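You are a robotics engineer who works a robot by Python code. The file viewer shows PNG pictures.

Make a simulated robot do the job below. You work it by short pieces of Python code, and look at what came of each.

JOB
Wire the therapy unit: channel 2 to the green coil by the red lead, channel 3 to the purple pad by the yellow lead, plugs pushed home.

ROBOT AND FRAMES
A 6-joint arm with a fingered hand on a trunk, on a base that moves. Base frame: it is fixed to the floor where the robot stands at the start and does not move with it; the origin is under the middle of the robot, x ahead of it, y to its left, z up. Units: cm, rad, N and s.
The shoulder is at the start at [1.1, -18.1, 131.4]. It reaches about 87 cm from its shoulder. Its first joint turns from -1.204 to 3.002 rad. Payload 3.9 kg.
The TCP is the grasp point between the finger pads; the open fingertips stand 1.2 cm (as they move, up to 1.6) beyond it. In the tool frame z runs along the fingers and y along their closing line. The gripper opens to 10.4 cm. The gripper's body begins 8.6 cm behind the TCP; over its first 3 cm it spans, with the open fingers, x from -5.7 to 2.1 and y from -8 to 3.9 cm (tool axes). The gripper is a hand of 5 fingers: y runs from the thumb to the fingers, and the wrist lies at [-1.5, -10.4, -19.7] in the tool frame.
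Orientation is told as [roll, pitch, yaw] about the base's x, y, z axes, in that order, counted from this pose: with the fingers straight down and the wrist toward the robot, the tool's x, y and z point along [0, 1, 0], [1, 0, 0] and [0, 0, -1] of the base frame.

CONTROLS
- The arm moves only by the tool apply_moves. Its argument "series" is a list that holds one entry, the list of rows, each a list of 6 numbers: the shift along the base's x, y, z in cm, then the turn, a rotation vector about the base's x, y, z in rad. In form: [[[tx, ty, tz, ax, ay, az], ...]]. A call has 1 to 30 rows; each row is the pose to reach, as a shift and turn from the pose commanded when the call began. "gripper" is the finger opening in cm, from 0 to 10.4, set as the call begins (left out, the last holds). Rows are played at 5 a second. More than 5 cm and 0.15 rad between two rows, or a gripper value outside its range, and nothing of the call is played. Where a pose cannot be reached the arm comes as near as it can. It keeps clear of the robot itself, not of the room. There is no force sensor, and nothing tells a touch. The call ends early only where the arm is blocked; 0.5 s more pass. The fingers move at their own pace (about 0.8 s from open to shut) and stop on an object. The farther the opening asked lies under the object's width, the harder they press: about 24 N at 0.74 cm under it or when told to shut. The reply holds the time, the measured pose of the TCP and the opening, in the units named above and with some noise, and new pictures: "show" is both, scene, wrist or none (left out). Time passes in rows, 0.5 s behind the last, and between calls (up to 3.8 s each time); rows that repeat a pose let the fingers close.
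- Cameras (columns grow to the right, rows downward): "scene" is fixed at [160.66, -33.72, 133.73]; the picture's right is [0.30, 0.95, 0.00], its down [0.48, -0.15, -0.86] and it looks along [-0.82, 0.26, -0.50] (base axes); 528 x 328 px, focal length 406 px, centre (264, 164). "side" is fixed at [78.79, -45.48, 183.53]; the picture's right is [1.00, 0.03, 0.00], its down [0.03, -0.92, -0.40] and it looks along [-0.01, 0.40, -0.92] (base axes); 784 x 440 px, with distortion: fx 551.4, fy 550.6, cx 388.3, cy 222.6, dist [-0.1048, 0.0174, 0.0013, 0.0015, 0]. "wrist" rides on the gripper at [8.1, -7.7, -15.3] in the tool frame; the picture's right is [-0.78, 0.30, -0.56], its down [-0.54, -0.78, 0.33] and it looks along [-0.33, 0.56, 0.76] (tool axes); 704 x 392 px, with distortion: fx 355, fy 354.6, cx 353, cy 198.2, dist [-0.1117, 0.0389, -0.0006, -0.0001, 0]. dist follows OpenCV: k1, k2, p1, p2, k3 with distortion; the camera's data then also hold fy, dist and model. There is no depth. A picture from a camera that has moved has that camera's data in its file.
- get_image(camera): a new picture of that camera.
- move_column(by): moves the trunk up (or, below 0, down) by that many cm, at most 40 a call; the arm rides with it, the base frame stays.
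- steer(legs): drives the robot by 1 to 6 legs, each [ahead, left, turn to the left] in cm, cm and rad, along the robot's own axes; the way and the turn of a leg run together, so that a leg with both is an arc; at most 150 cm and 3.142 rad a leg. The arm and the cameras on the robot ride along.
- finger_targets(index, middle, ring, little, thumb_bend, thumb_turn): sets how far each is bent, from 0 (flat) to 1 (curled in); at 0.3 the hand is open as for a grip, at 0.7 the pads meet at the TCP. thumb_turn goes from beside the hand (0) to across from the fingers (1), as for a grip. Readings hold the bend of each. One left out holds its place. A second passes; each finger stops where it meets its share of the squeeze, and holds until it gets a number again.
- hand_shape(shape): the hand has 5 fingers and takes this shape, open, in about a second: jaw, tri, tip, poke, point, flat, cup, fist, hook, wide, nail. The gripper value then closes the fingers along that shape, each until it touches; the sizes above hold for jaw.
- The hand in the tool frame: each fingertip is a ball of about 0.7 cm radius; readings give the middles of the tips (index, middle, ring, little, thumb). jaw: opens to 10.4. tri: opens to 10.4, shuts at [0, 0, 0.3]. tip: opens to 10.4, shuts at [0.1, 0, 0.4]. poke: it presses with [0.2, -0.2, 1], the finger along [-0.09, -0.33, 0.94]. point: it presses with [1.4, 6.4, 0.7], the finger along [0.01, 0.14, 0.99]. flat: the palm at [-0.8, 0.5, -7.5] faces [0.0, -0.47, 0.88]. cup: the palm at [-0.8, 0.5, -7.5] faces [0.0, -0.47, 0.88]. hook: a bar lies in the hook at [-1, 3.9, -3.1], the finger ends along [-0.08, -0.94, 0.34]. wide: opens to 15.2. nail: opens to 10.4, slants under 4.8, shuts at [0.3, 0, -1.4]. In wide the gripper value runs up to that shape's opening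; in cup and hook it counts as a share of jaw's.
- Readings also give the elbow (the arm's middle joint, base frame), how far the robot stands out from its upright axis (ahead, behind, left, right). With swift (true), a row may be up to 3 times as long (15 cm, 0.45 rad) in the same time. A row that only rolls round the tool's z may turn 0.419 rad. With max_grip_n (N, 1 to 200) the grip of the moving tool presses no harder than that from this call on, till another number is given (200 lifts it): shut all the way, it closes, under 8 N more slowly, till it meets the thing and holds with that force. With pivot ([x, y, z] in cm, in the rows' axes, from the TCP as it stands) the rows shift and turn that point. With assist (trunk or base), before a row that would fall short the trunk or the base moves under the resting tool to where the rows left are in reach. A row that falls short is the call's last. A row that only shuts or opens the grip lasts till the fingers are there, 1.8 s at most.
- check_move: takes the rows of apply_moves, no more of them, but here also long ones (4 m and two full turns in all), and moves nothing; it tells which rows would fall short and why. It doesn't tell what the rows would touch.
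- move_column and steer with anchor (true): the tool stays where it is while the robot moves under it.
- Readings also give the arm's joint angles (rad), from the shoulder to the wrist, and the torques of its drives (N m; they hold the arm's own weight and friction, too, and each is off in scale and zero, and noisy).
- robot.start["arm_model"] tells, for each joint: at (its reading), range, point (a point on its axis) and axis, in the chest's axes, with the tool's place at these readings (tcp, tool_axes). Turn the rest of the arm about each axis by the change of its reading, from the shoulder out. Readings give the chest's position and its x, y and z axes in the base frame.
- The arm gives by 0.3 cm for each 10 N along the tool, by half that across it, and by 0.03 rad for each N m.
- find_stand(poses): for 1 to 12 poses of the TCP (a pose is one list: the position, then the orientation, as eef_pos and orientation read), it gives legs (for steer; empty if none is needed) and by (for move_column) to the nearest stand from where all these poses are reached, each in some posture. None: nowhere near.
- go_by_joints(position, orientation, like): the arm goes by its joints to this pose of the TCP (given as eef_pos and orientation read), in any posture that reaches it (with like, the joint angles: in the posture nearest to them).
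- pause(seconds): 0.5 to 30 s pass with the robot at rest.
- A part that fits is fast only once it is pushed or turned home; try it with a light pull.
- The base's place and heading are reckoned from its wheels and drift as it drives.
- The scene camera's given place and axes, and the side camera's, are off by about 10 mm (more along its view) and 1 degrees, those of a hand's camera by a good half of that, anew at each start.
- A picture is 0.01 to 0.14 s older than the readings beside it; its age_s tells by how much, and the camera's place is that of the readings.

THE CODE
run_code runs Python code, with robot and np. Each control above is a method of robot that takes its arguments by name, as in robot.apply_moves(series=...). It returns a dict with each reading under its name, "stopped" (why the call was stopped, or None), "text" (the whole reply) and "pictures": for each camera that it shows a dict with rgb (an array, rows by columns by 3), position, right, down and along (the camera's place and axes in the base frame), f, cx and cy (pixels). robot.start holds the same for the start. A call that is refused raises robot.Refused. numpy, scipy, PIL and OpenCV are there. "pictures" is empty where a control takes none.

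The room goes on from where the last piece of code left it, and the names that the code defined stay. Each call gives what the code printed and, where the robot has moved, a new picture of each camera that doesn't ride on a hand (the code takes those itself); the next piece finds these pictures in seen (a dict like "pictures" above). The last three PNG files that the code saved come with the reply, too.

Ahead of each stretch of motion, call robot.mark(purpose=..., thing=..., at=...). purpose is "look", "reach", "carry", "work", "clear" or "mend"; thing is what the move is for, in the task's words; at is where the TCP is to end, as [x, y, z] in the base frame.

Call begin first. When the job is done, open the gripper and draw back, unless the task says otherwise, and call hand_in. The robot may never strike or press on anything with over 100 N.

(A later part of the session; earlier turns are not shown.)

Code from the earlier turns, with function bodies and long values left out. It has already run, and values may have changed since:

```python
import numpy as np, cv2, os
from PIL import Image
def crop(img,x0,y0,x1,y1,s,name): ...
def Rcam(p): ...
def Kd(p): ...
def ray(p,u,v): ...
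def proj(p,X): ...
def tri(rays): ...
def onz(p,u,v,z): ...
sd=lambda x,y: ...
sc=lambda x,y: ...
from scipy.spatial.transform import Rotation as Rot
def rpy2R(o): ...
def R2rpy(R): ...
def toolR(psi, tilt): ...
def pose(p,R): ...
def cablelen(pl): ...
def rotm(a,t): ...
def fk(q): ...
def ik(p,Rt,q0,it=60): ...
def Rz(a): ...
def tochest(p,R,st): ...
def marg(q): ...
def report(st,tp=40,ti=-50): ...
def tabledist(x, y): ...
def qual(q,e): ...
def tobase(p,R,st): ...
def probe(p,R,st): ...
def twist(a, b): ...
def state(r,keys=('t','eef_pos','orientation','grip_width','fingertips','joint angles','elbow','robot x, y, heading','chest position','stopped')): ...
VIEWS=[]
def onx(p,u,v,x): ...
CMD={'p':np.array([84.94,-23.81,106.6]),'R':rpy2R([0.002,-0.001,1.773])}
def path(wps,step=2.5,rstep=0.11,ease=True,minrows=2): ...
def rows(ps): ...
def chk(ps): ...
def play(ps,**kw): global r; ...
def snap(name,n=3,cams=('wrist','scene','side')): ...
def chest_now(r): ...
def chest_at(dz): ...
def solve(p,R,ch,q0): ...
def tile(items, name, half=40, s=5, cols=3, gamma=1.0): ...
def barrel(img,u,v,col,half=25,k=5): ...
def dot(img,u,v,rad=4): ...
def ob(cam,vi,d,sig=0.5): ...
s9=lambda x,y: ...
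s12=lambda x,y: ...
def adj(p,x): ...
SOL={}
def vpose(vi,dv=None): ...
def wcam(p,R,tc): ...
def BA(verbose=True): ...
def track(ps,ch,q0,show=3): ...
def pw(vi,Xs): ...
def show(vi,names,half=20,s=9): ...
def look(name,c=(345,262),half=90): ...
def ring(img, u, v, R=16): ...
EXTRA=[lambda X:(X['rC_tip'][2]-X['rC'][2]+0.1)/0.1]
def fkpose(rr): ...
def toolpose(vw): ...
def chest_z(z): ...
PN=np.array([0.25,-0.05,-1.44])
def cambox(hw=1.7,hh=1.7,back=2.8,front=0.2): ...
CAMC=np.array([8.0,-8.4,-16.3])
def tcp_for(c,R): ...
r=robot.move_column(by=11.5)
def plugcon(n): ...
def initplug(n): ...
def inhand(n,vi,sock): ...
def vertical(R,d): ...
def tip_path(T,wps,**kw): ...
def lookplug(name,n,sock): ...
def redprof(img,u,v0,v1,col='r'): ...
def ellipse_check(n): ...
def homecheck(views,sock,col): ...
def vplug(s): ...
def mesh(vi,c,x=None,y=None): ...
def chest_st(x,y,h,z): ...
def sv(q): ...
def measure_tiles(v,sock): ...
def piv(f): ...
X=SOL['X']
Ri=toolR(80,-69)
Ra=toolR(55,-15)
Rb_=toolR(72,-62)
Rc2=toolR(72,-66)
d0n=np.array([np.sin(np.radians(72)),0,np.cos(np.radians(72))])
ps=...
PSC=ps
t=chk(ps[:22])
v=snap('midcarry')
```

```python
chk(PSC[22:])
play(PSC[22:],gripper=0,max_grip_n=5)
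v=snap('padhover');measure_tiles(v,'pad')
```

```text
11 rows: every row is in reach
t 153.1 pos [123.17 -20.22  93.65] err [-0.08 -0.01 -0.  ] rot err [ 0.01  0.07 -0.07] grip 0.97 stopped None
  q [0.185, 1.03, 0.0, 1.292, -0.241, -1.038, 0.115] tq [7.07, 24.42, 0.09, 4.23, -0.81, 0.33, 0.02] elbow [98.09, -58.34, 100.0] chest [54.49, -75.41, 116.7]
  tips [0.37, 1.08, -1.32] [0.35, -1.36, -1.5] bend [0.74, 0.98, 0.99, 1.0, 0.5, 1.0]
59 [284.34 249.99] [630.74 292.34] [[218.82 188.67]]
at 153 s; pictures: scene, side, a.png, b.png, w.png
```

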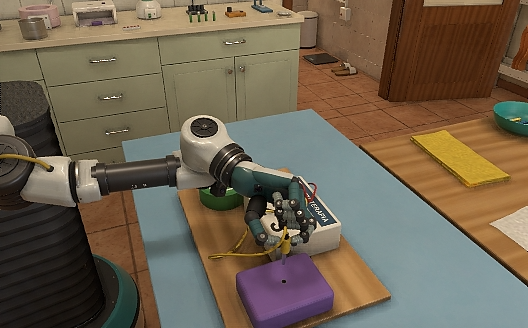

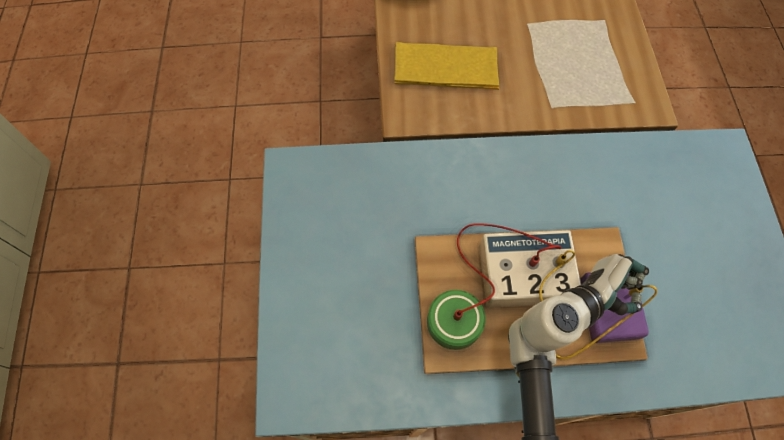

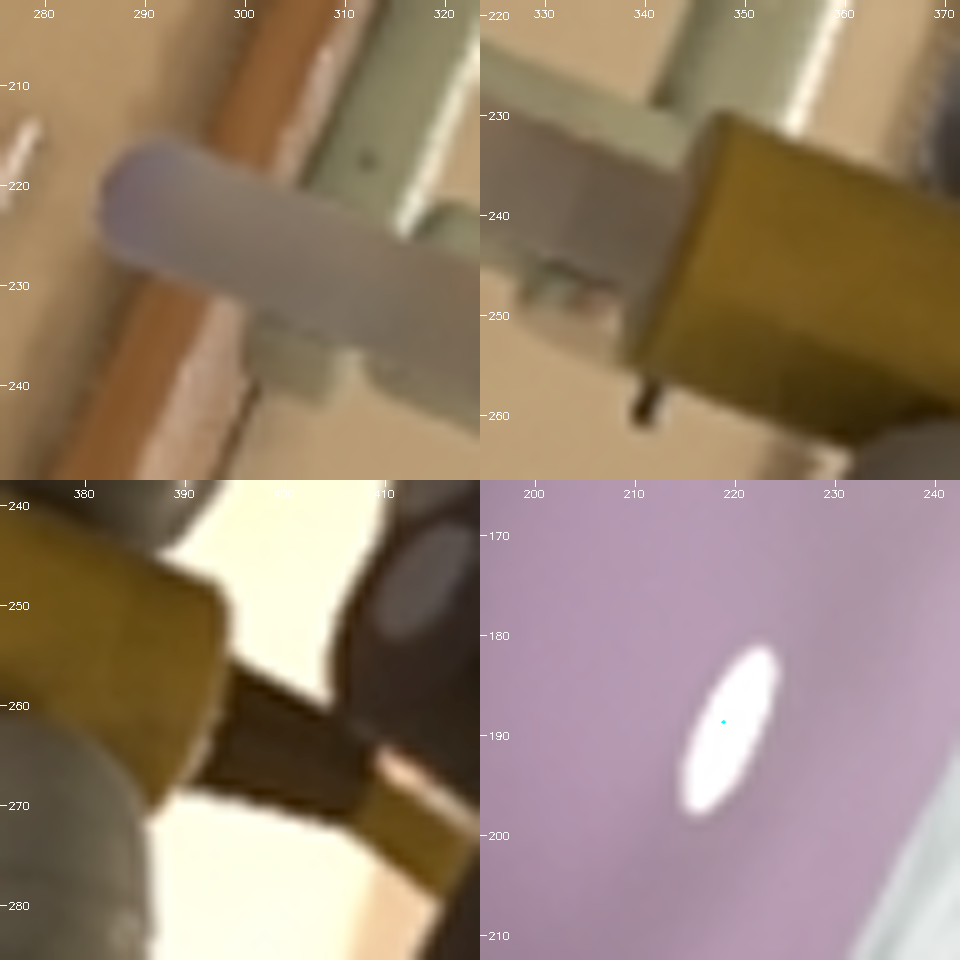

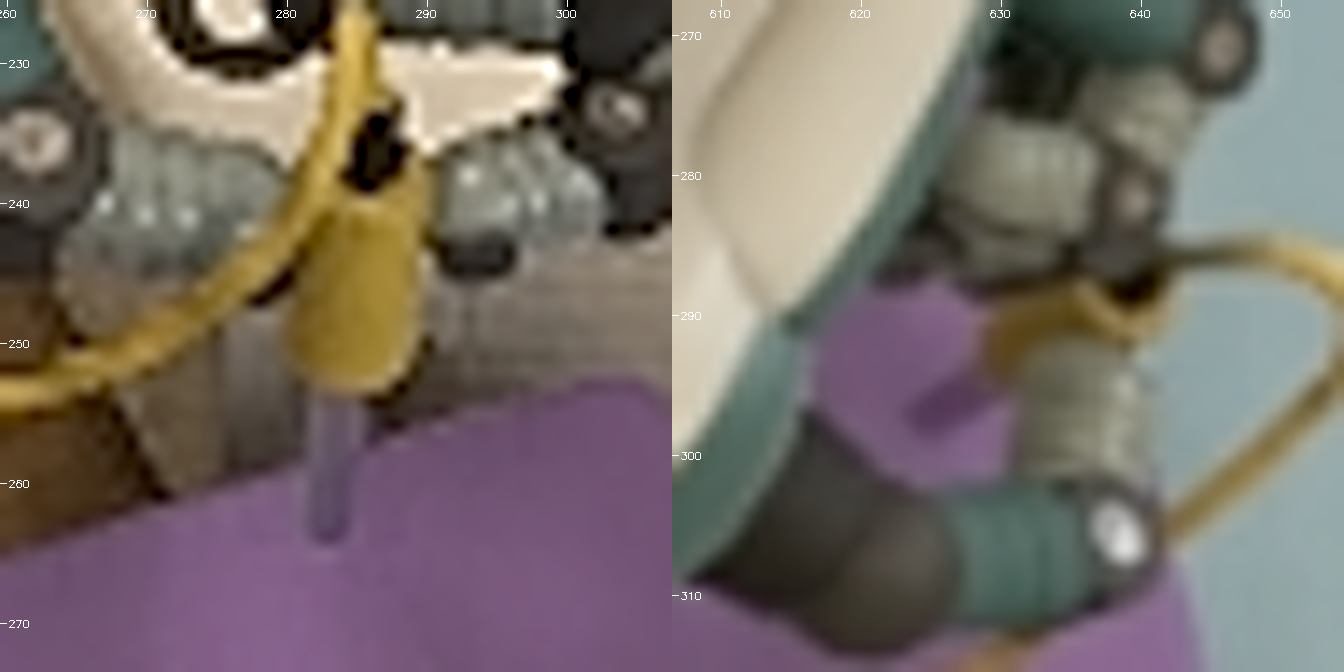

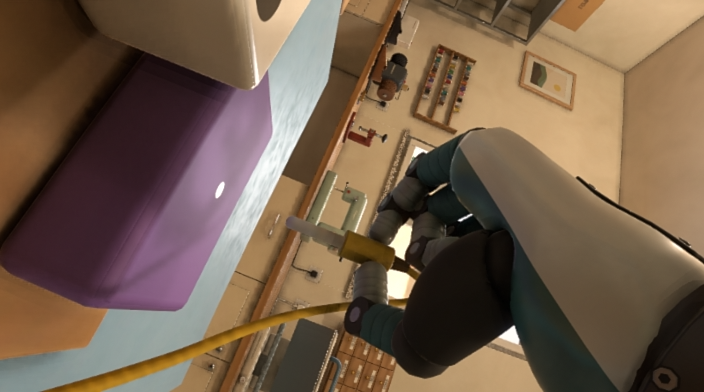

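```python
vi=len(VIEWS)-1
ob('wrist',vi,{'@T4':(291.7,221.8),'@F4':(343.2,242.3),'@B4':(389.8,259.6),'pad':(219.5,189.5)})
ob('wrist',vi,{'@C4':(366.5,251.0)},sig=1.5)
ob('scene',vi,{'@T4':(283.0,262.7),'@F4':(284.5,250.5),'@B4':(285.7,238.0),'@C4':(285.1,244.3)})
ob('side',vi,{'@T4':(624.8,296.9),'@B4':(638.8,288.2)},sig=0.7)
initplug('4');EXTRA.append(plugcon('4'));BA(False);X=SOL['X'];T4,d4=inhand('4',vi,'pad');ellipse_check('4')
p,R=vpose(vi);Pw=np.array([p+R@X['@'+k+'4'] for k in 'TFB']+[X['pad']])
print(pw(vi,Pw).round(1).tolist(),proj(SOL['fx']['scene'],Pw).round(1).tolist(),proj(SOL['fx']['side'],Pw).round(1).tolist())
for n in '123': print(n,X['@T'+n],X['@C'+n])
Rv=vertical(toolR(80,-69),d4)
pf=X['pad']+[0,0,0.7]-Rv@T4
print('cam at 0.7',pf+Rv@CAMC,'tcp',pf, 'Rv',Rv)
```

```text
cost 45.88165778795235 n 238
wrist [ 0.51 -0.34  0.06] [0.44 0.08 0.21] +- [0.05 0.04 0.04] [0.1  0.11 0.09]
  res wrist 0 #4 [-0.66 -2.81]
  res wrist 2 #4 [0.88 1.71]
  res wrist 5 #0 [-0.96 -1.38]
  res scene 22 @T1 [ 0.22 -1.46]
tool: T [ 4.46 -0.23  0.17] [0.05 0.06 0.11] C [ 0.61 -0.03 -1.03] d [ 0.95 -0.05  0.3 ] alpha 72.7 L 5.34
world: tip-socket [-0.07 -0.14  3.97] dir [-0.07 -0.04 -1.  ] socket [121.81 -20.03  85.47] [0.1  0.05 0.06] pose-cmd [-0.04  0.01  0.  ] [ 0.1   0.11 -0.07]
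front face minor axis px 3.792724238746979
[[291.9, 221.8], [342.6, 241.9], [389.9, 260.0], [219.6, 189.4]] [[282.9, 262.7], [284.4, 250.3], [286.0, 237.6], [283.3, 281.1]] [[625.0, 297.3], [632.1, 292.5], [639.2, 287.5], [617.0, 302.4]]
1 [ 4.23 -0.32 -0.13] [ 0.42 -0.1  -1.24]
2 [ 4.26 -0.26  0.28] [ 0.52 -0.07 -1.1 ]
3 [ 4.47 -0.3   0.01] [ 0.64 -0.06 -1.11]
cam at 0.7 [103.87 -25.26  87.27] tcp [122.96 -20.22  90.48] Rv [[-0.28  0.17  0.94]
 [ 0.1   0.98 -0.15]
 [-0.95  0.05 -0.3 ]]
at 153 s; pictures: none, as the robot has not moved
```

```python
sock=X['pad'].copy()
ps=tip_path(T4,[(sock+[0,0,1.8],Rv),(sock+[0,0,0.7],Rv)],step=0.7,rstep=0.05)
chk(ps);play(ps,gripper=0,max_grip_n=5)
v=lookplug('pad07','4','pad')
```

```text
6 rows: every row is in reach
t 154.8 pos [123.06 -20.24  90.68] err [ 0.1  -0.02  0.2 ] rot err [ 0.29  0.11 -0.04] grip 0.97 stopped None
  q [0.183, 0.941, 0.0, 1.199, -0.468, -0.956, 0.244] tq [7.11, 23.47, 0.09, 4.77, -0.58, 0.09, -0.02] elbow [96.38, -57.94, 97.38] chest [54.49, -75.41, 116.7]
  tips [0.37, 1.08, -1.32] [0.35, -1.36, -1.5] bend [0.74, 0.98, 0.99, 1.0, 0.5, 1.0]
view 60 pred wrist [[291.9, 221.8], [342.6, 241.9], [389.9, 260.0], [274.5, 215.2]] scene [[283.9, 277.5], [284.2, 265.0], [284.6, 252.3], [283.3, 281.1]] side [[619.3, 300.9], [625.2, 297.0], [631.0, 292.9], [617.0, 302.4]]
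tip-socket [0.1  0.03 0.9 ] dir [-0.  0. -1.]
at 155 s; pictures: scene, side, a.png, b.png
```

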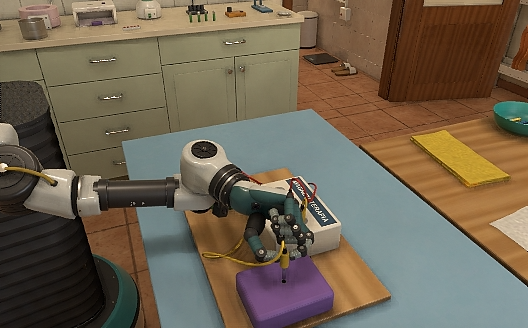

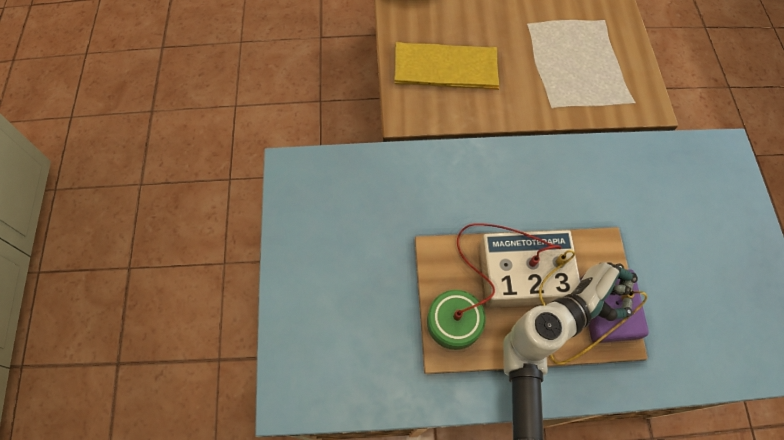

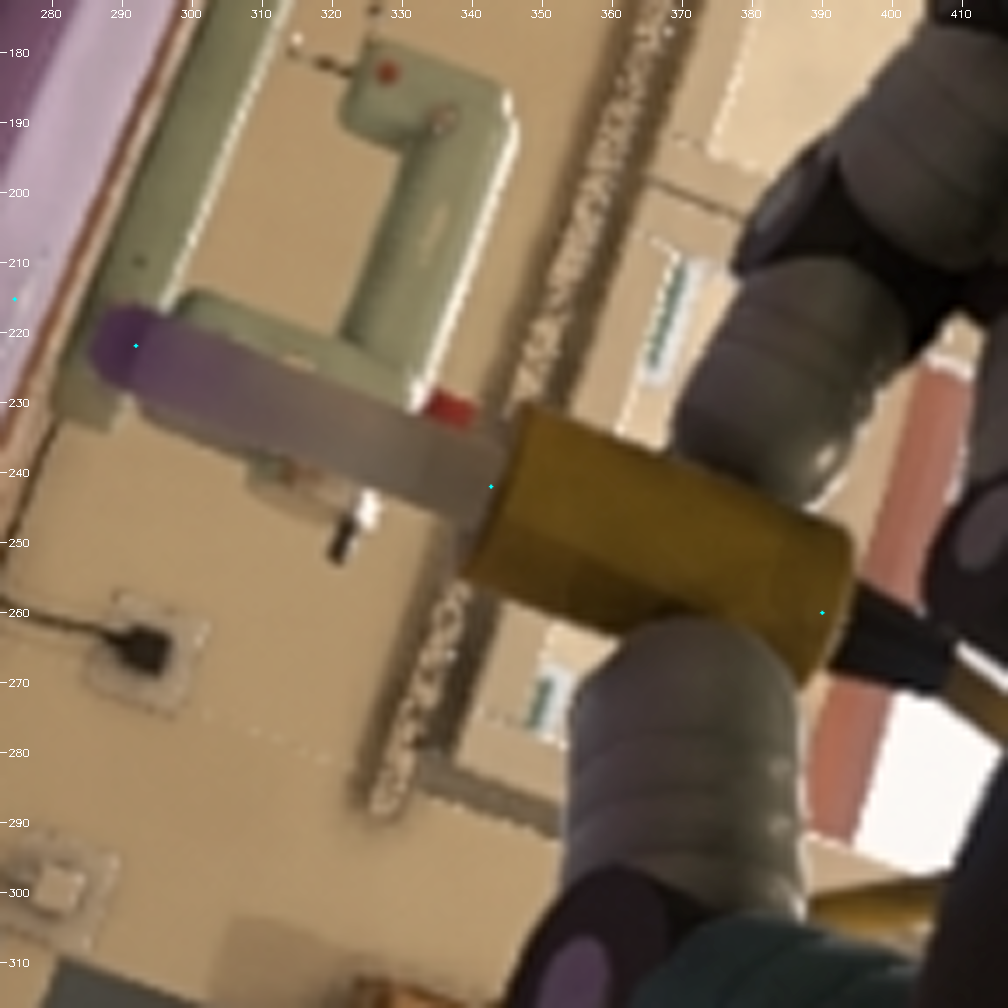

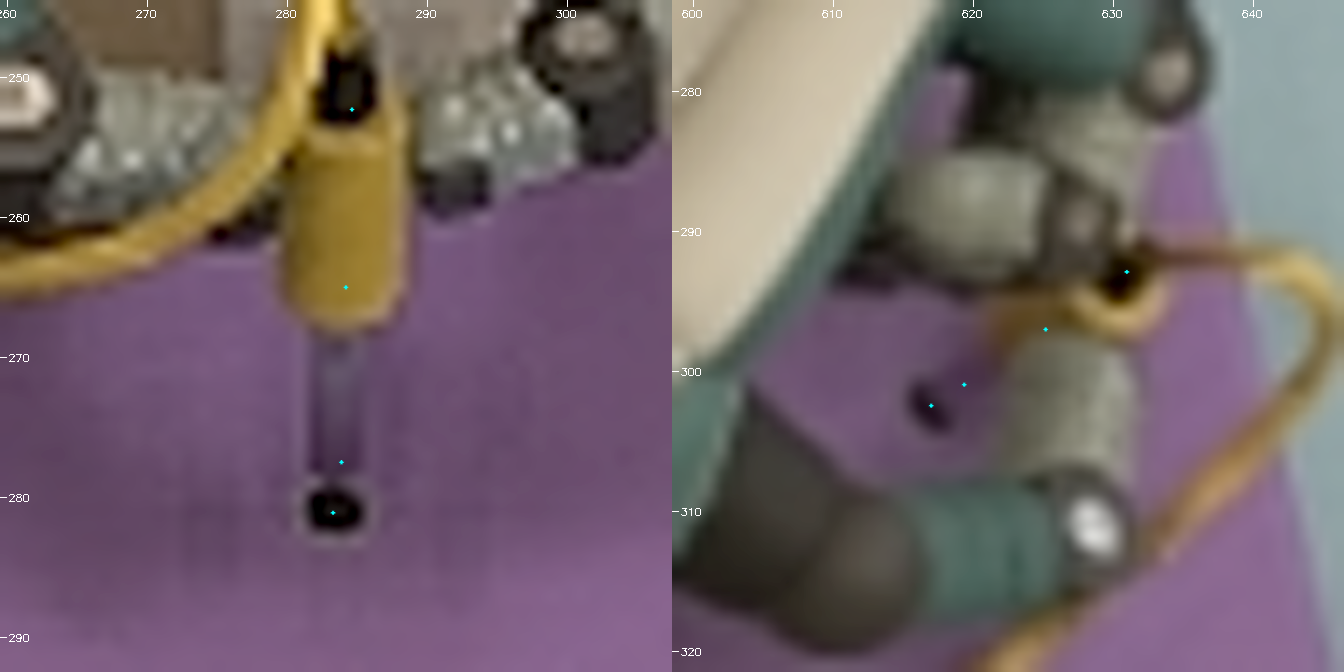

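```python
p0=CMD['p'].copy()
ps=[(p0+np.array(d),Rv) for d in ([-0.07,0.01,-0.3],[-0.08,0.01,-0.65],[-0.08,0.01,-1.0],[-0.08,0.01,-1.35],[-0.08,0.01,-1.7],[-0.08,0.01,-1.95])]
play(ps,gripper=0,max_grip_n=5)
v=lookplug('padin','4','pad');Image.fromarray(v['wrist']['rgb']).save('w.png')
```

```text
t 156.5 pos [122.97 -20.18  88.81] err [0.09 0.03 0.28] rot err [0.29 0.11 0.07] grip 0.9 stopped None
  q [0.199, 0.902, 0.0, 1.147, -0.524, -0.92, 0.274] tq [6.31, 20.76, 0.11, 4.2, -0.01, 0.01, 0.1] elbow [95.66, -57.95, 96.62] chest [54.44, -75.44, 116.71]
  tips [0.31, 1.11, -1.46] [0.31, -1.34, -1.54] bend [0.74, 0.97, 0.99, 1.0, 0.5, 1.0]
view 61 pred wrist [[291.9, 221.8], [342.6, 241.9], [389.9, 260.0], [309.1, 229.3]] scene [[283.4, 285.1], [283.7, 273.1], [284.1, 260.8], [283.3, 281.1]] side [[615.1, 303.5], [620.8, 299.8], [626.4, 295.8], [617.0, 302.4]]
tip-socket [ 0.    0.04 -0.93] dir [-0.    0.01 -1.  ]
at 157 s; pictures: scene, side, a.png, b.png, w.png
```

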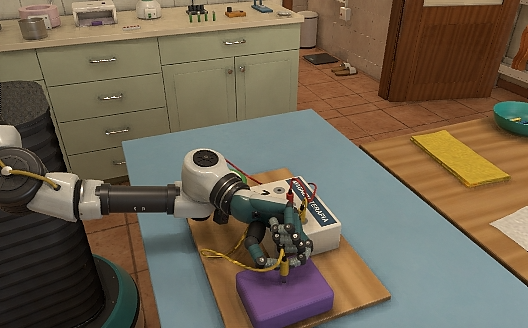

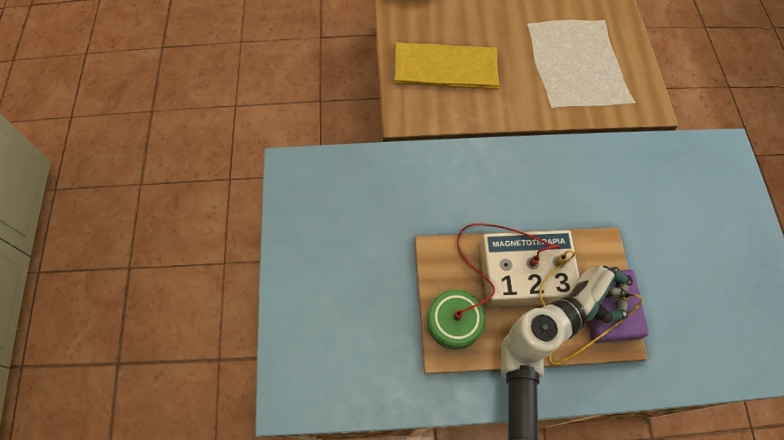

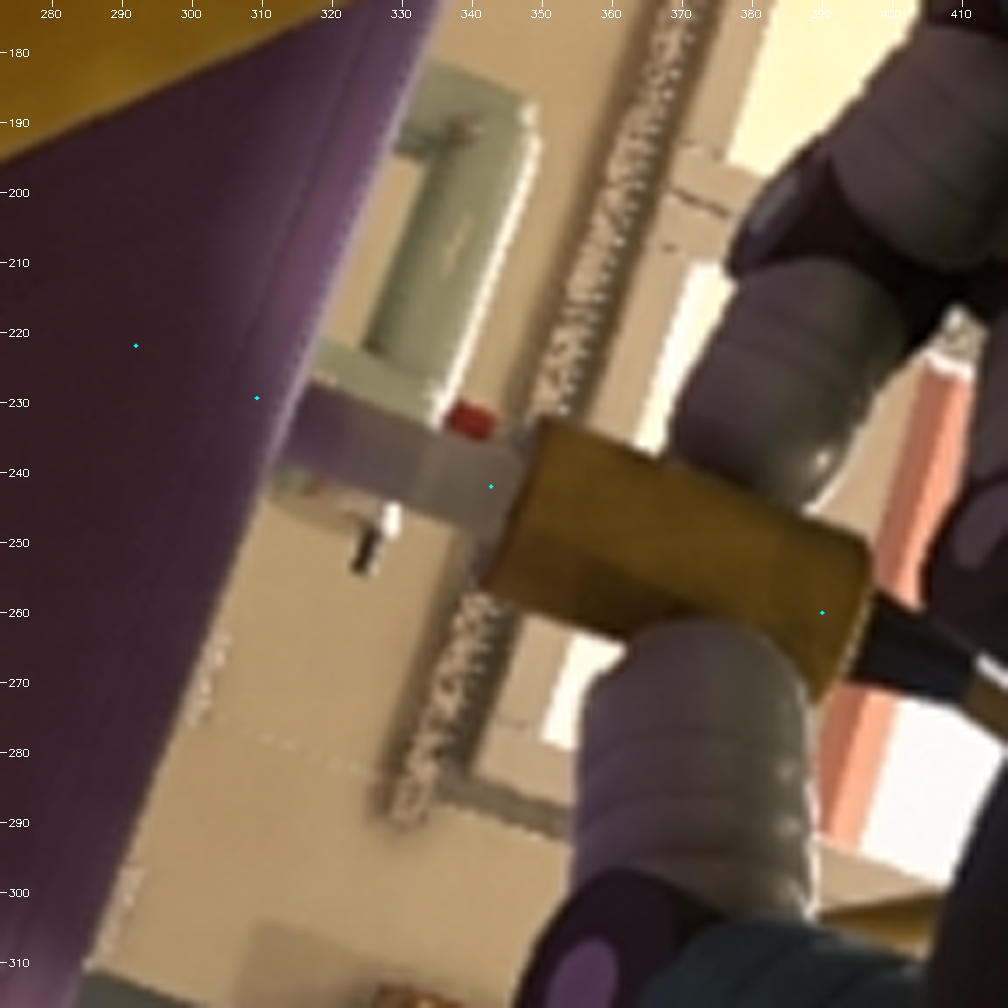

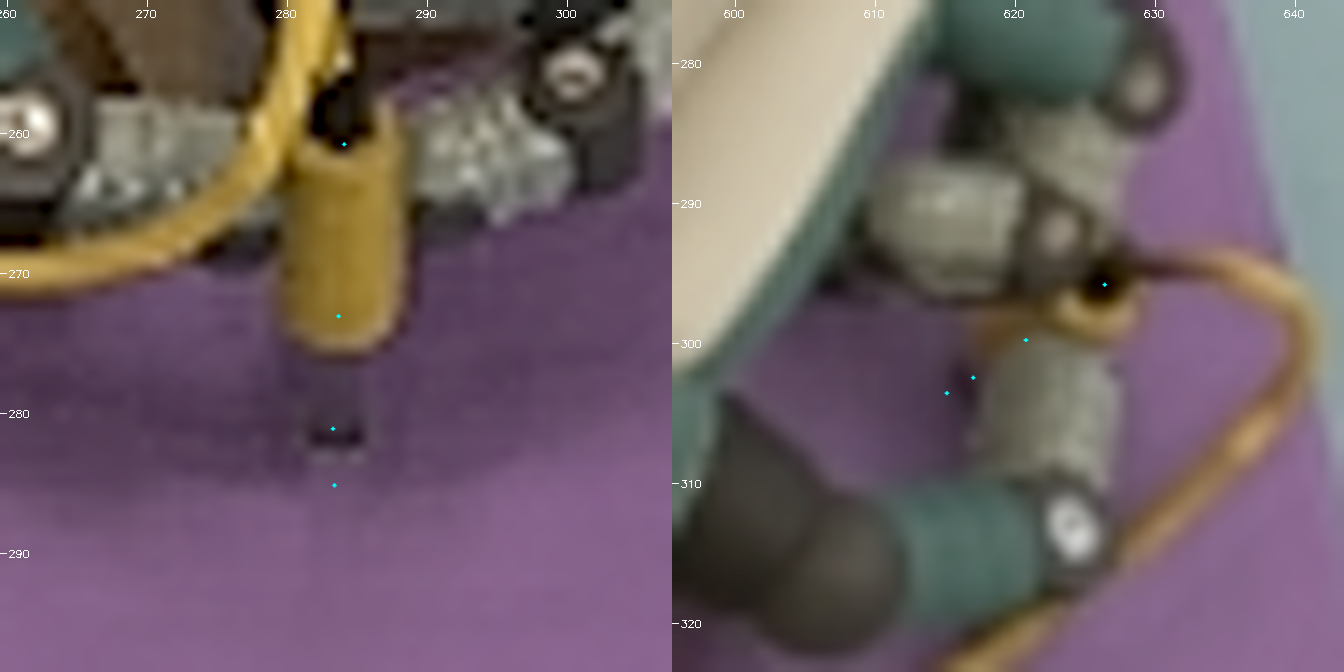

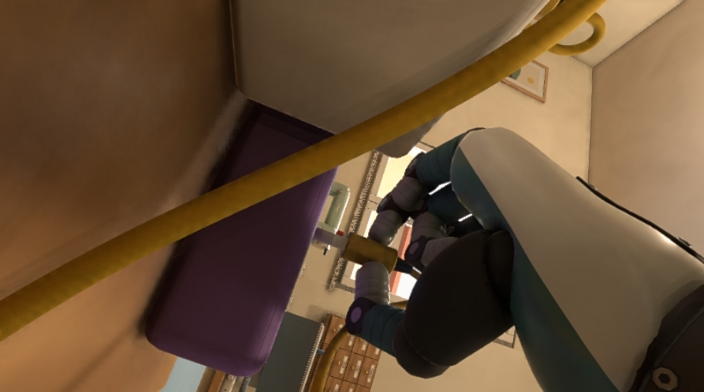

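```python
PV=np.array([0.27,-0.12,-1.5])
c0=CMD['p']+Rv@PV
def piv(f): return Rv@Rot.from_euler('y',np.radians(17*f)).as_matrix()
fs=[0.1,0.25,0.43,0.61,0.78,0.92,1.0]
psv=[(c0-piv(f)@PV+np.array([0,0,-0.1*f]),piv(f)) for f in fs]
for p,R in [psv[0],psv[-1]]:
    print('tcp',p,'cam',p+R@CAMC,'hand pts',[(p+R@np.array(q)).round(1).tolist() for q in ([2.4,3,-3],[2.1,3.9,-8.6],[2.1,3.9,-11.6],[2.1,-8,-8.6],[2.4,5,-5])])
t=chk(psv)
chk([(psv[-1][0]+[0,0,-2.9],psv[-1][1])])
```

```text
tcp [122.87 -20.21  88.48] cam [103.7  -25.26  85.8 ] hand pts [[119.8, -16.6, 87.3], [114.9, -14.9, 89.5], [112.1, -14.5, 90.5], [112.8, -26.6, 88.9], [118.3, -14.3, 88.1]]
tcp [122.76 -20.17  88.  ] cam [103.59 -25.47  90.15] hand pts [[119.5, -16.5, 87.9], [115.2, -15.1, 91.3], [112.8, -14.7, 93.0], [113.2, -26.8, 90.7], [118.2, -14.3, 89.1]]
7 rows: every row is in reach
1 rows: every row is in reach
at 157 s; pictures: scene, side
```

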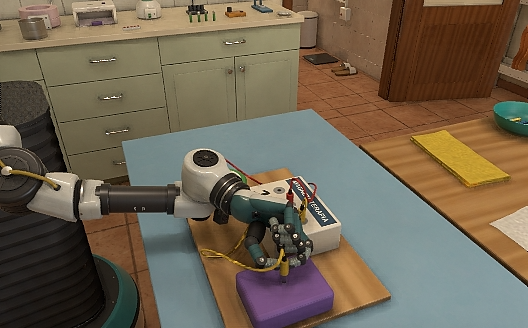

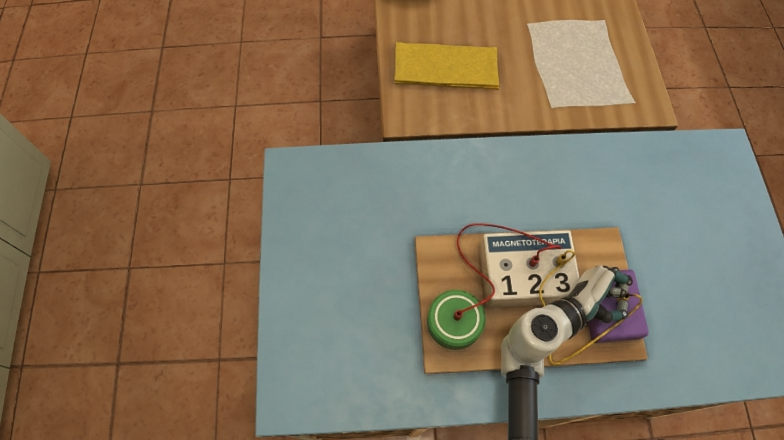

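```python
robot.mark(purpose='work',thing='yellow plug into the purple pad',at=[122.8,-20.2,86.2])
play(psv,gripper=0,max_grip_n=5)
v=snap('padpiv');homecheck([VIEWS[-2],v],'pad','y')
tile([(v['wrist']['rgb'],(355,245))],'a.png',half=72,s=7,cols=1,gamma=0.8)
Image.fromarray(v['wrist']['rgb']).save('w.png')
```

```text
t 158.4 pos [122.69 -20.31  88.23] err [-0.07 -0.14  0.23] rot err [-0.17  0.15 -0.27] grip 0.77 stopped None
  q [0.124, 1.044, 0.0, 1.278, -0.066, -0.951, 0.257] tq [6.06, 22.02, 0.19, 3.09, -0.25, -0.15, -0.05] elbow [98.31, -58.9, 99.79] chest [54.48, -75.41, 116.71]
  tips [0.34, 1.09, -1.29] [0.26, -1.34, -1.46] bend [0.74, 0.99, 1.0, 1.0, 0.5, 1.0]
home pred F,C,B [[283.3, 281.1], [283.5, 275.1], [283.7, 269.0]]
padin [278.11 264.43]
padpiv [281.99 263.62]
at 158 s; pictures: scene, side, b.png, a.png, w.png
```

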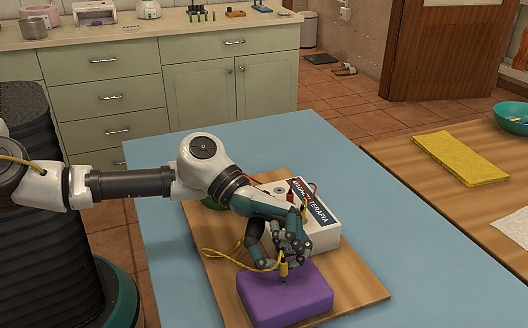

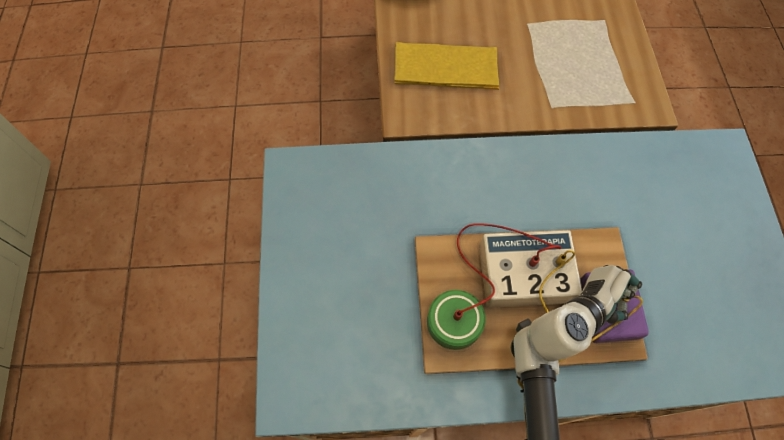

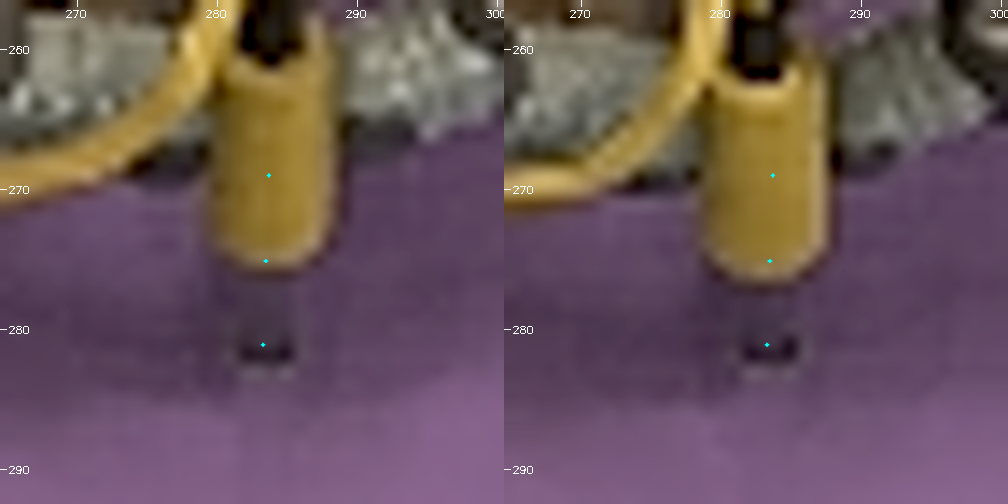

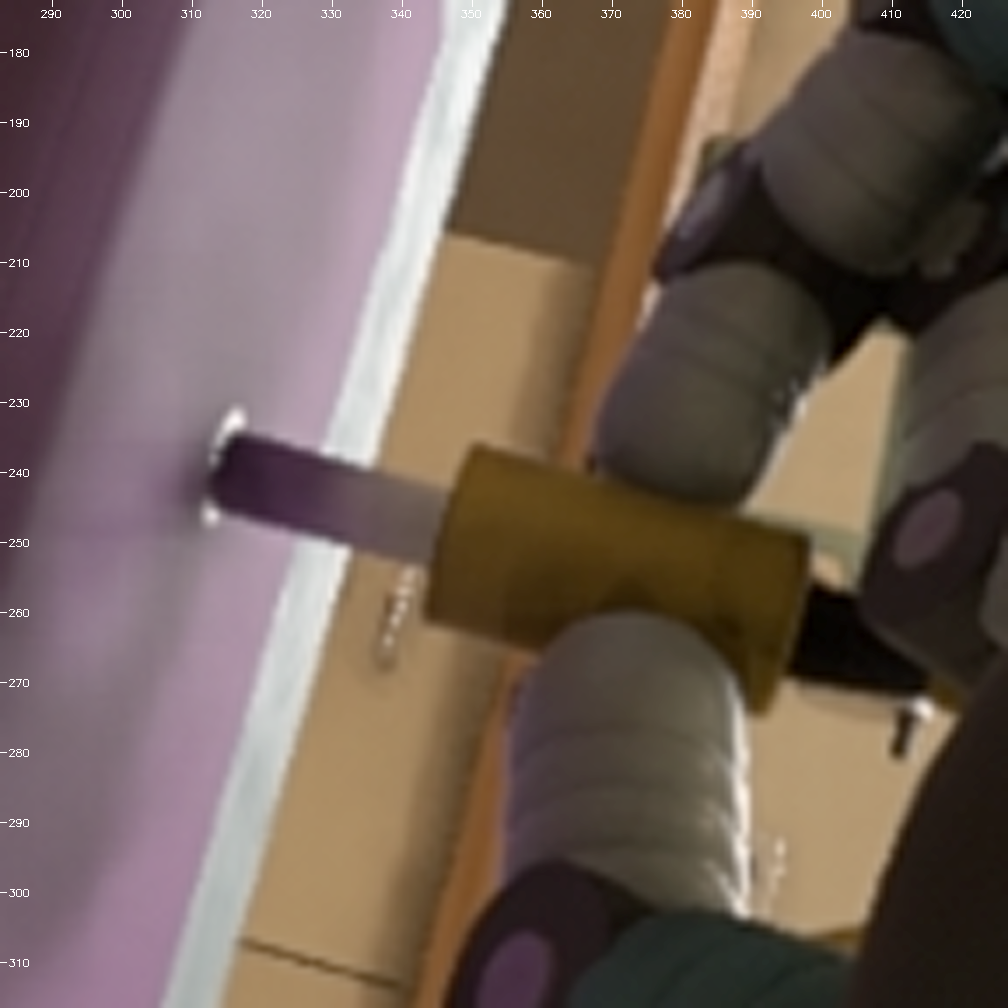

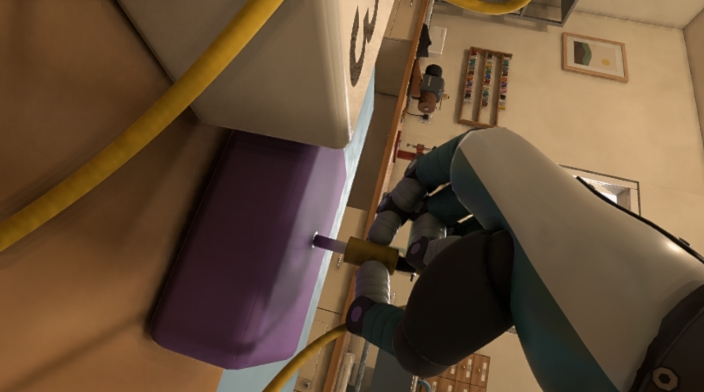

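```python
p1=CMD['p'].copy();R1=CMD['R'].copy()
dz=[0.05,0.15,0.45,0.85,1.25,1.65,2.0,2.3,2.55,2.75]
ps=[(p1+np.array([0.02,0.08,0])*min(1,(i+1)/3)+[0,0,-z],R1) for i,z in enumerate(dz)]
play(ps,gripper=0,max_grip_n=200)
v=snap('padpush');homecheck([VIEWS[-2],v],'pad','y')
tile([(v['wrist']['rgb'],(365,245))],'a.png',half=72,s=7,cols=1,gamma=0.8)
Image.fromarray(v['wrist']['rgb']).save('w.png')
```

```text
t 160.6 pos [122.87 -20.17  86.25] err [ 0.09 -0.08  1.  ] rot err [ 0.2  -0.03 -0.39] grip 0.72 stopped None
  q [0.164, 0.981, 0.0, 1.204, -0.138, -0.895, 0.251] tq [3.42, 11.63, 0.15, 0.75, 1.52, 0.0, 0.3] elbow [97.15, -58.59, 98.33] chest [54.45, -75.6, 116.66]
  tips [0.27, 1.0, -1.29] [0.15, -1.22, -1.59] bend [0.74, 1.0, 1.0, 1.0, 0.5, 1.0]
home pred F,C,B [[283.3, 281.1], [283.5, 275.1], [283.7, 269.0]]
padpiv [281.99 263.62]
padpush [282.91 272.54]
at 161 s; pictures: scene, side, b.png, a.png, w.png
```

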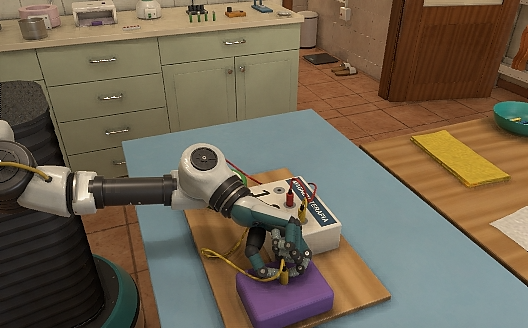

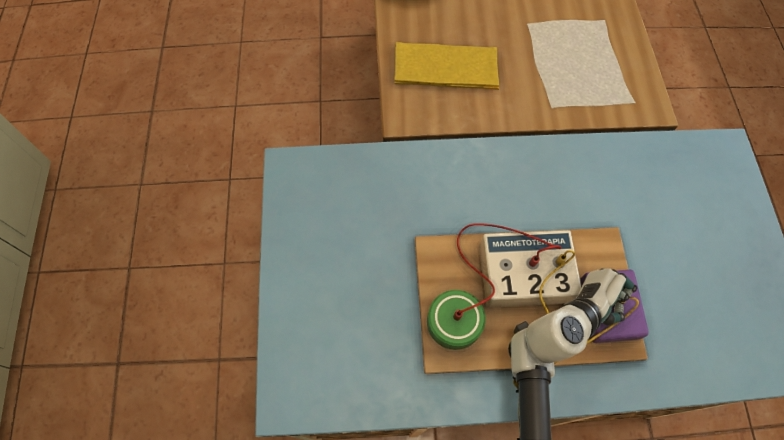

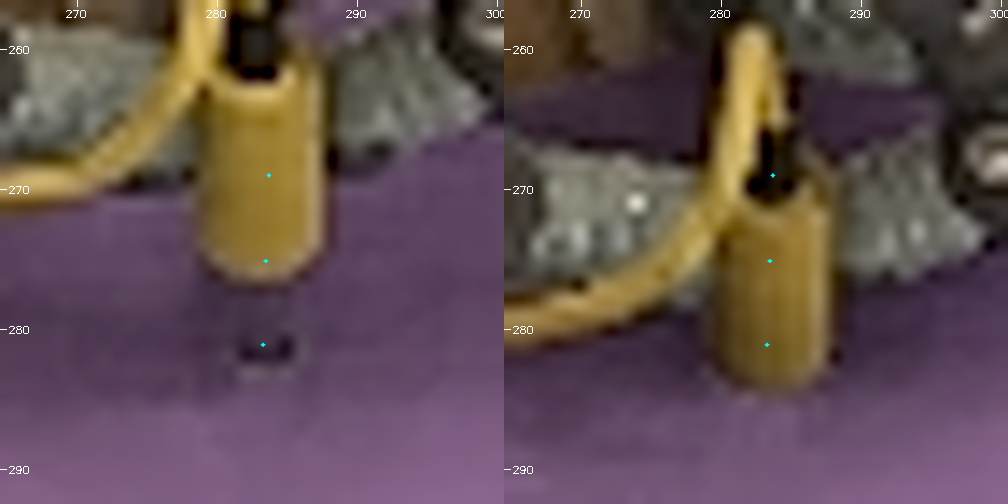

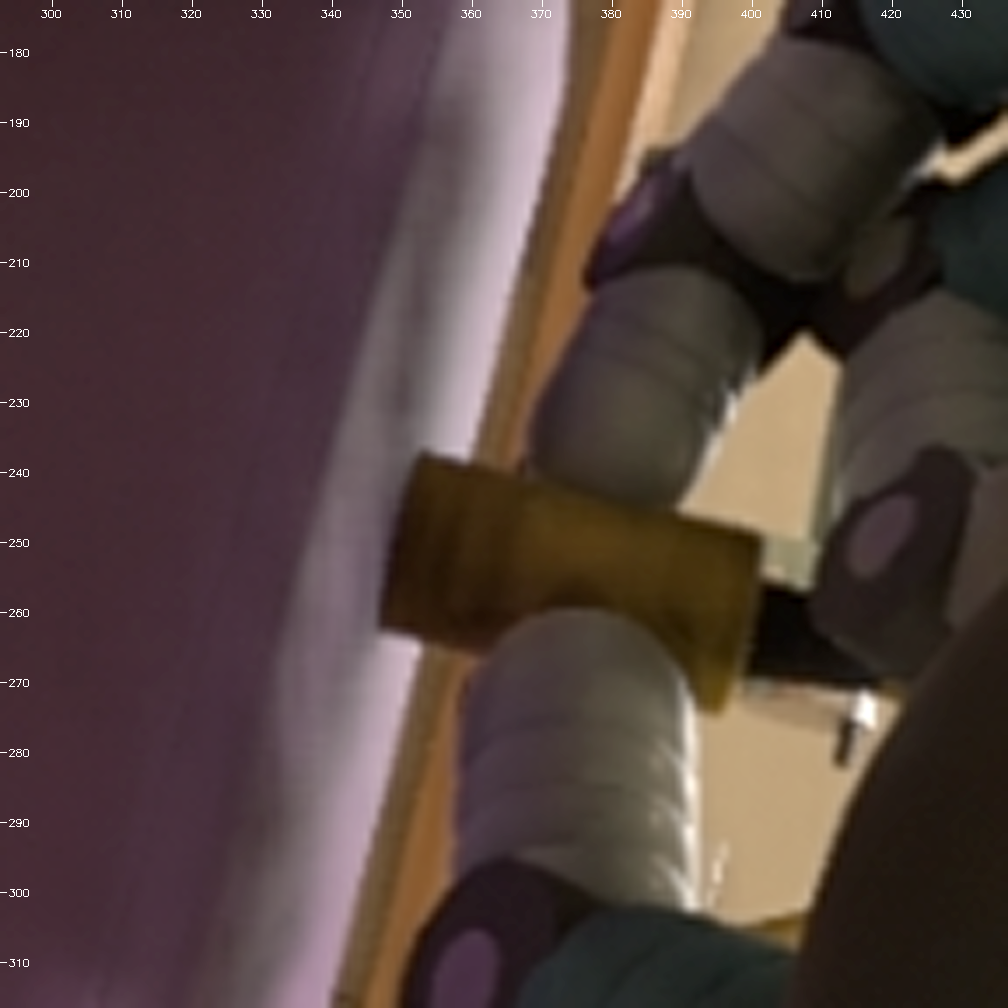

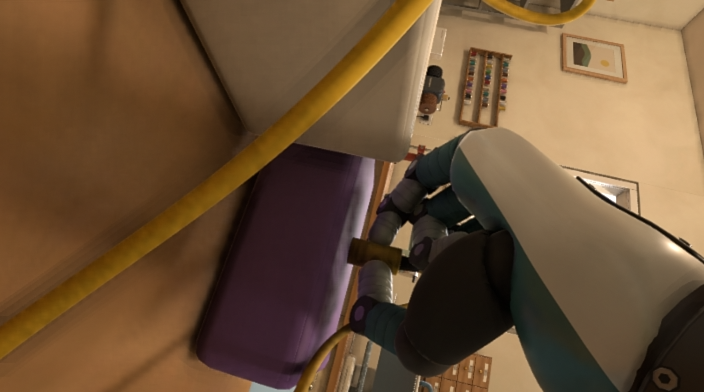

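```python
p2=CMD['p'].copy()
ps=[(p2+[0,0,z],R1) for z in (0.4,0.8,1.1,1.35,1.5)]
play(ps,gripper=0,max_grip_n=6)
v=snap('padpull');homecheck([VIEWS[-2],v],'pad','y')
tile([(v['wrist']['rgb'],(365,245))],'a.png',half=72,s=7,cols=1,gamma=0.8)
```

```text
t 161.9 pos [122.86 -20.16  86.54] err [ 0.08 -0.07 -0.21] rot err [ 0.09  0.34 -0.21] grip 0.61 stopped None
  q [0.141, 1.004, 0.0, 1.237, -0.11, -0.918, 0.26] tq [7.8, 29.12, 0.11, 4.54, -1.77, -0.11, -0.15] elbow [97.83, -58.79, 99.11] chest [54.64, -75.24, 116.63]
  tips [0.27, 1.0, -1.29] [0.17, -1.24, -1.52] bend [0.74, 1.0, 1.0, 1.0, 0.5, 1.0]
home pred F,C,B [[283.3, 281.1], [283.5, 275.1], [283.7, 269.0]]
padpush [282.91 272.54]
padpull [280.44 273.67]
at 162 s; pictures: scene, side, b.png, a.png
```

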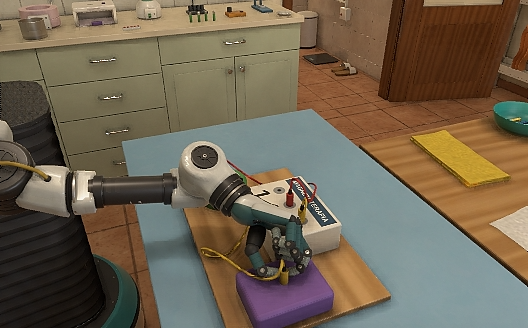

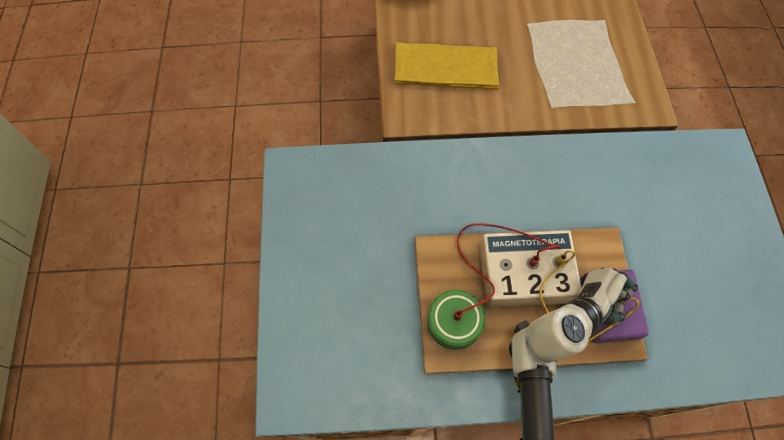

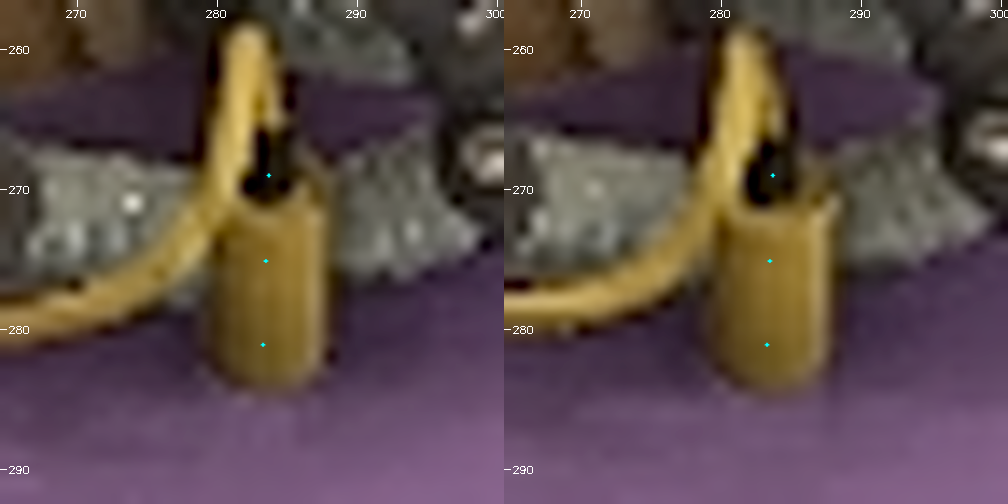

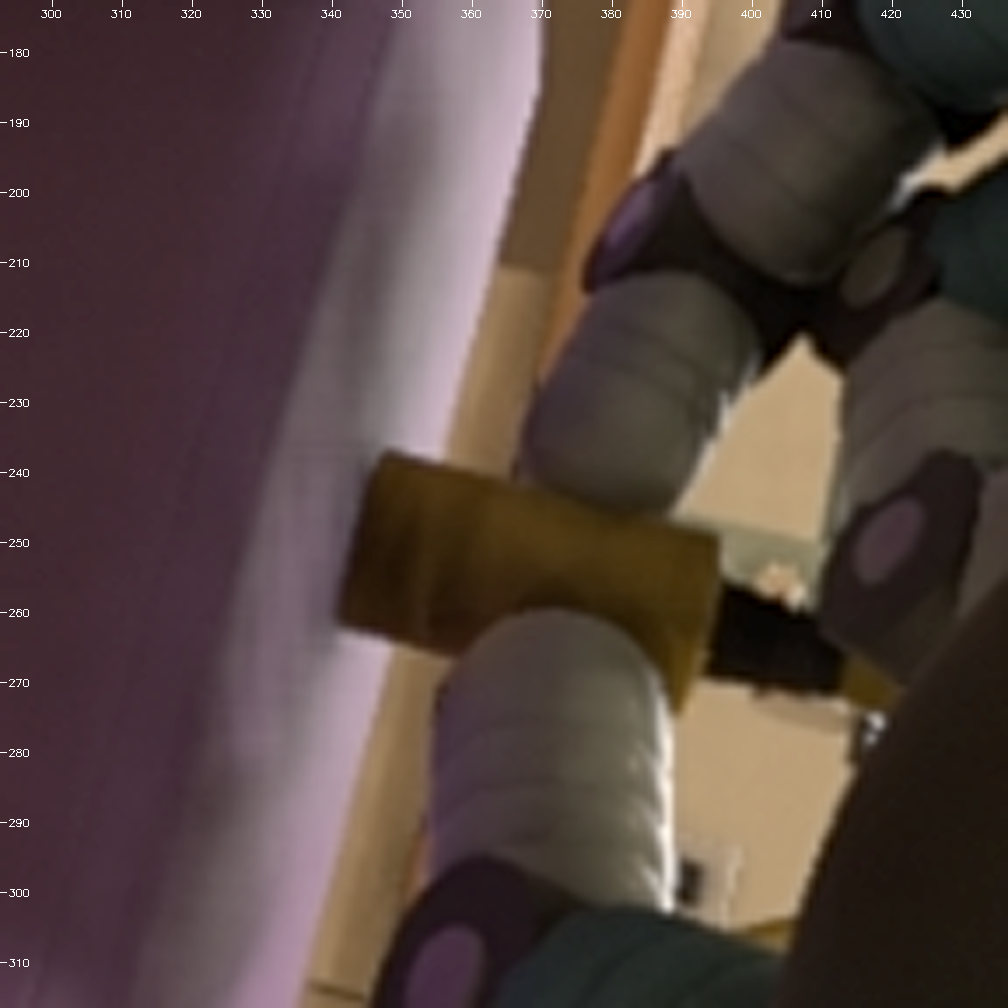

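```python
Image.fromarray(v['scene']['rgb'][150:320,170:360]).resize((1140,1020),Image.LANCZOS).save('a.png')
Image.fromarray(v['side']['rgb'][220:400,470:680]).resize((1050,900),Image.LANCZOS).save('b.png')
Image.fromarray(v['wrist']['rgb']).save('w.png')
print(R1, CMD['p'])
p3=CMD['p']+[0,0,-0.3]
Ro=toolR(72,-45)
for w in ([-2.2,0.3,2.2],[-4,0,6],[-9,-5,14],[-16,-12,20]):
    print(p3+w)
```

```text
[[-0.55  0.17  0.82]
 [ 0.14  0.98 -0.11]
 [-0.83  0.05 -0.56]] [122.78 -20.09  86.75]
[120.58 -19.79  88.65]
[118.78 -20.09  92.45]
[113.78 -25.09 100.45]
[106.78 -32.09 106.45]
at 162 s; pictures: a.png, b.png, w.png
```

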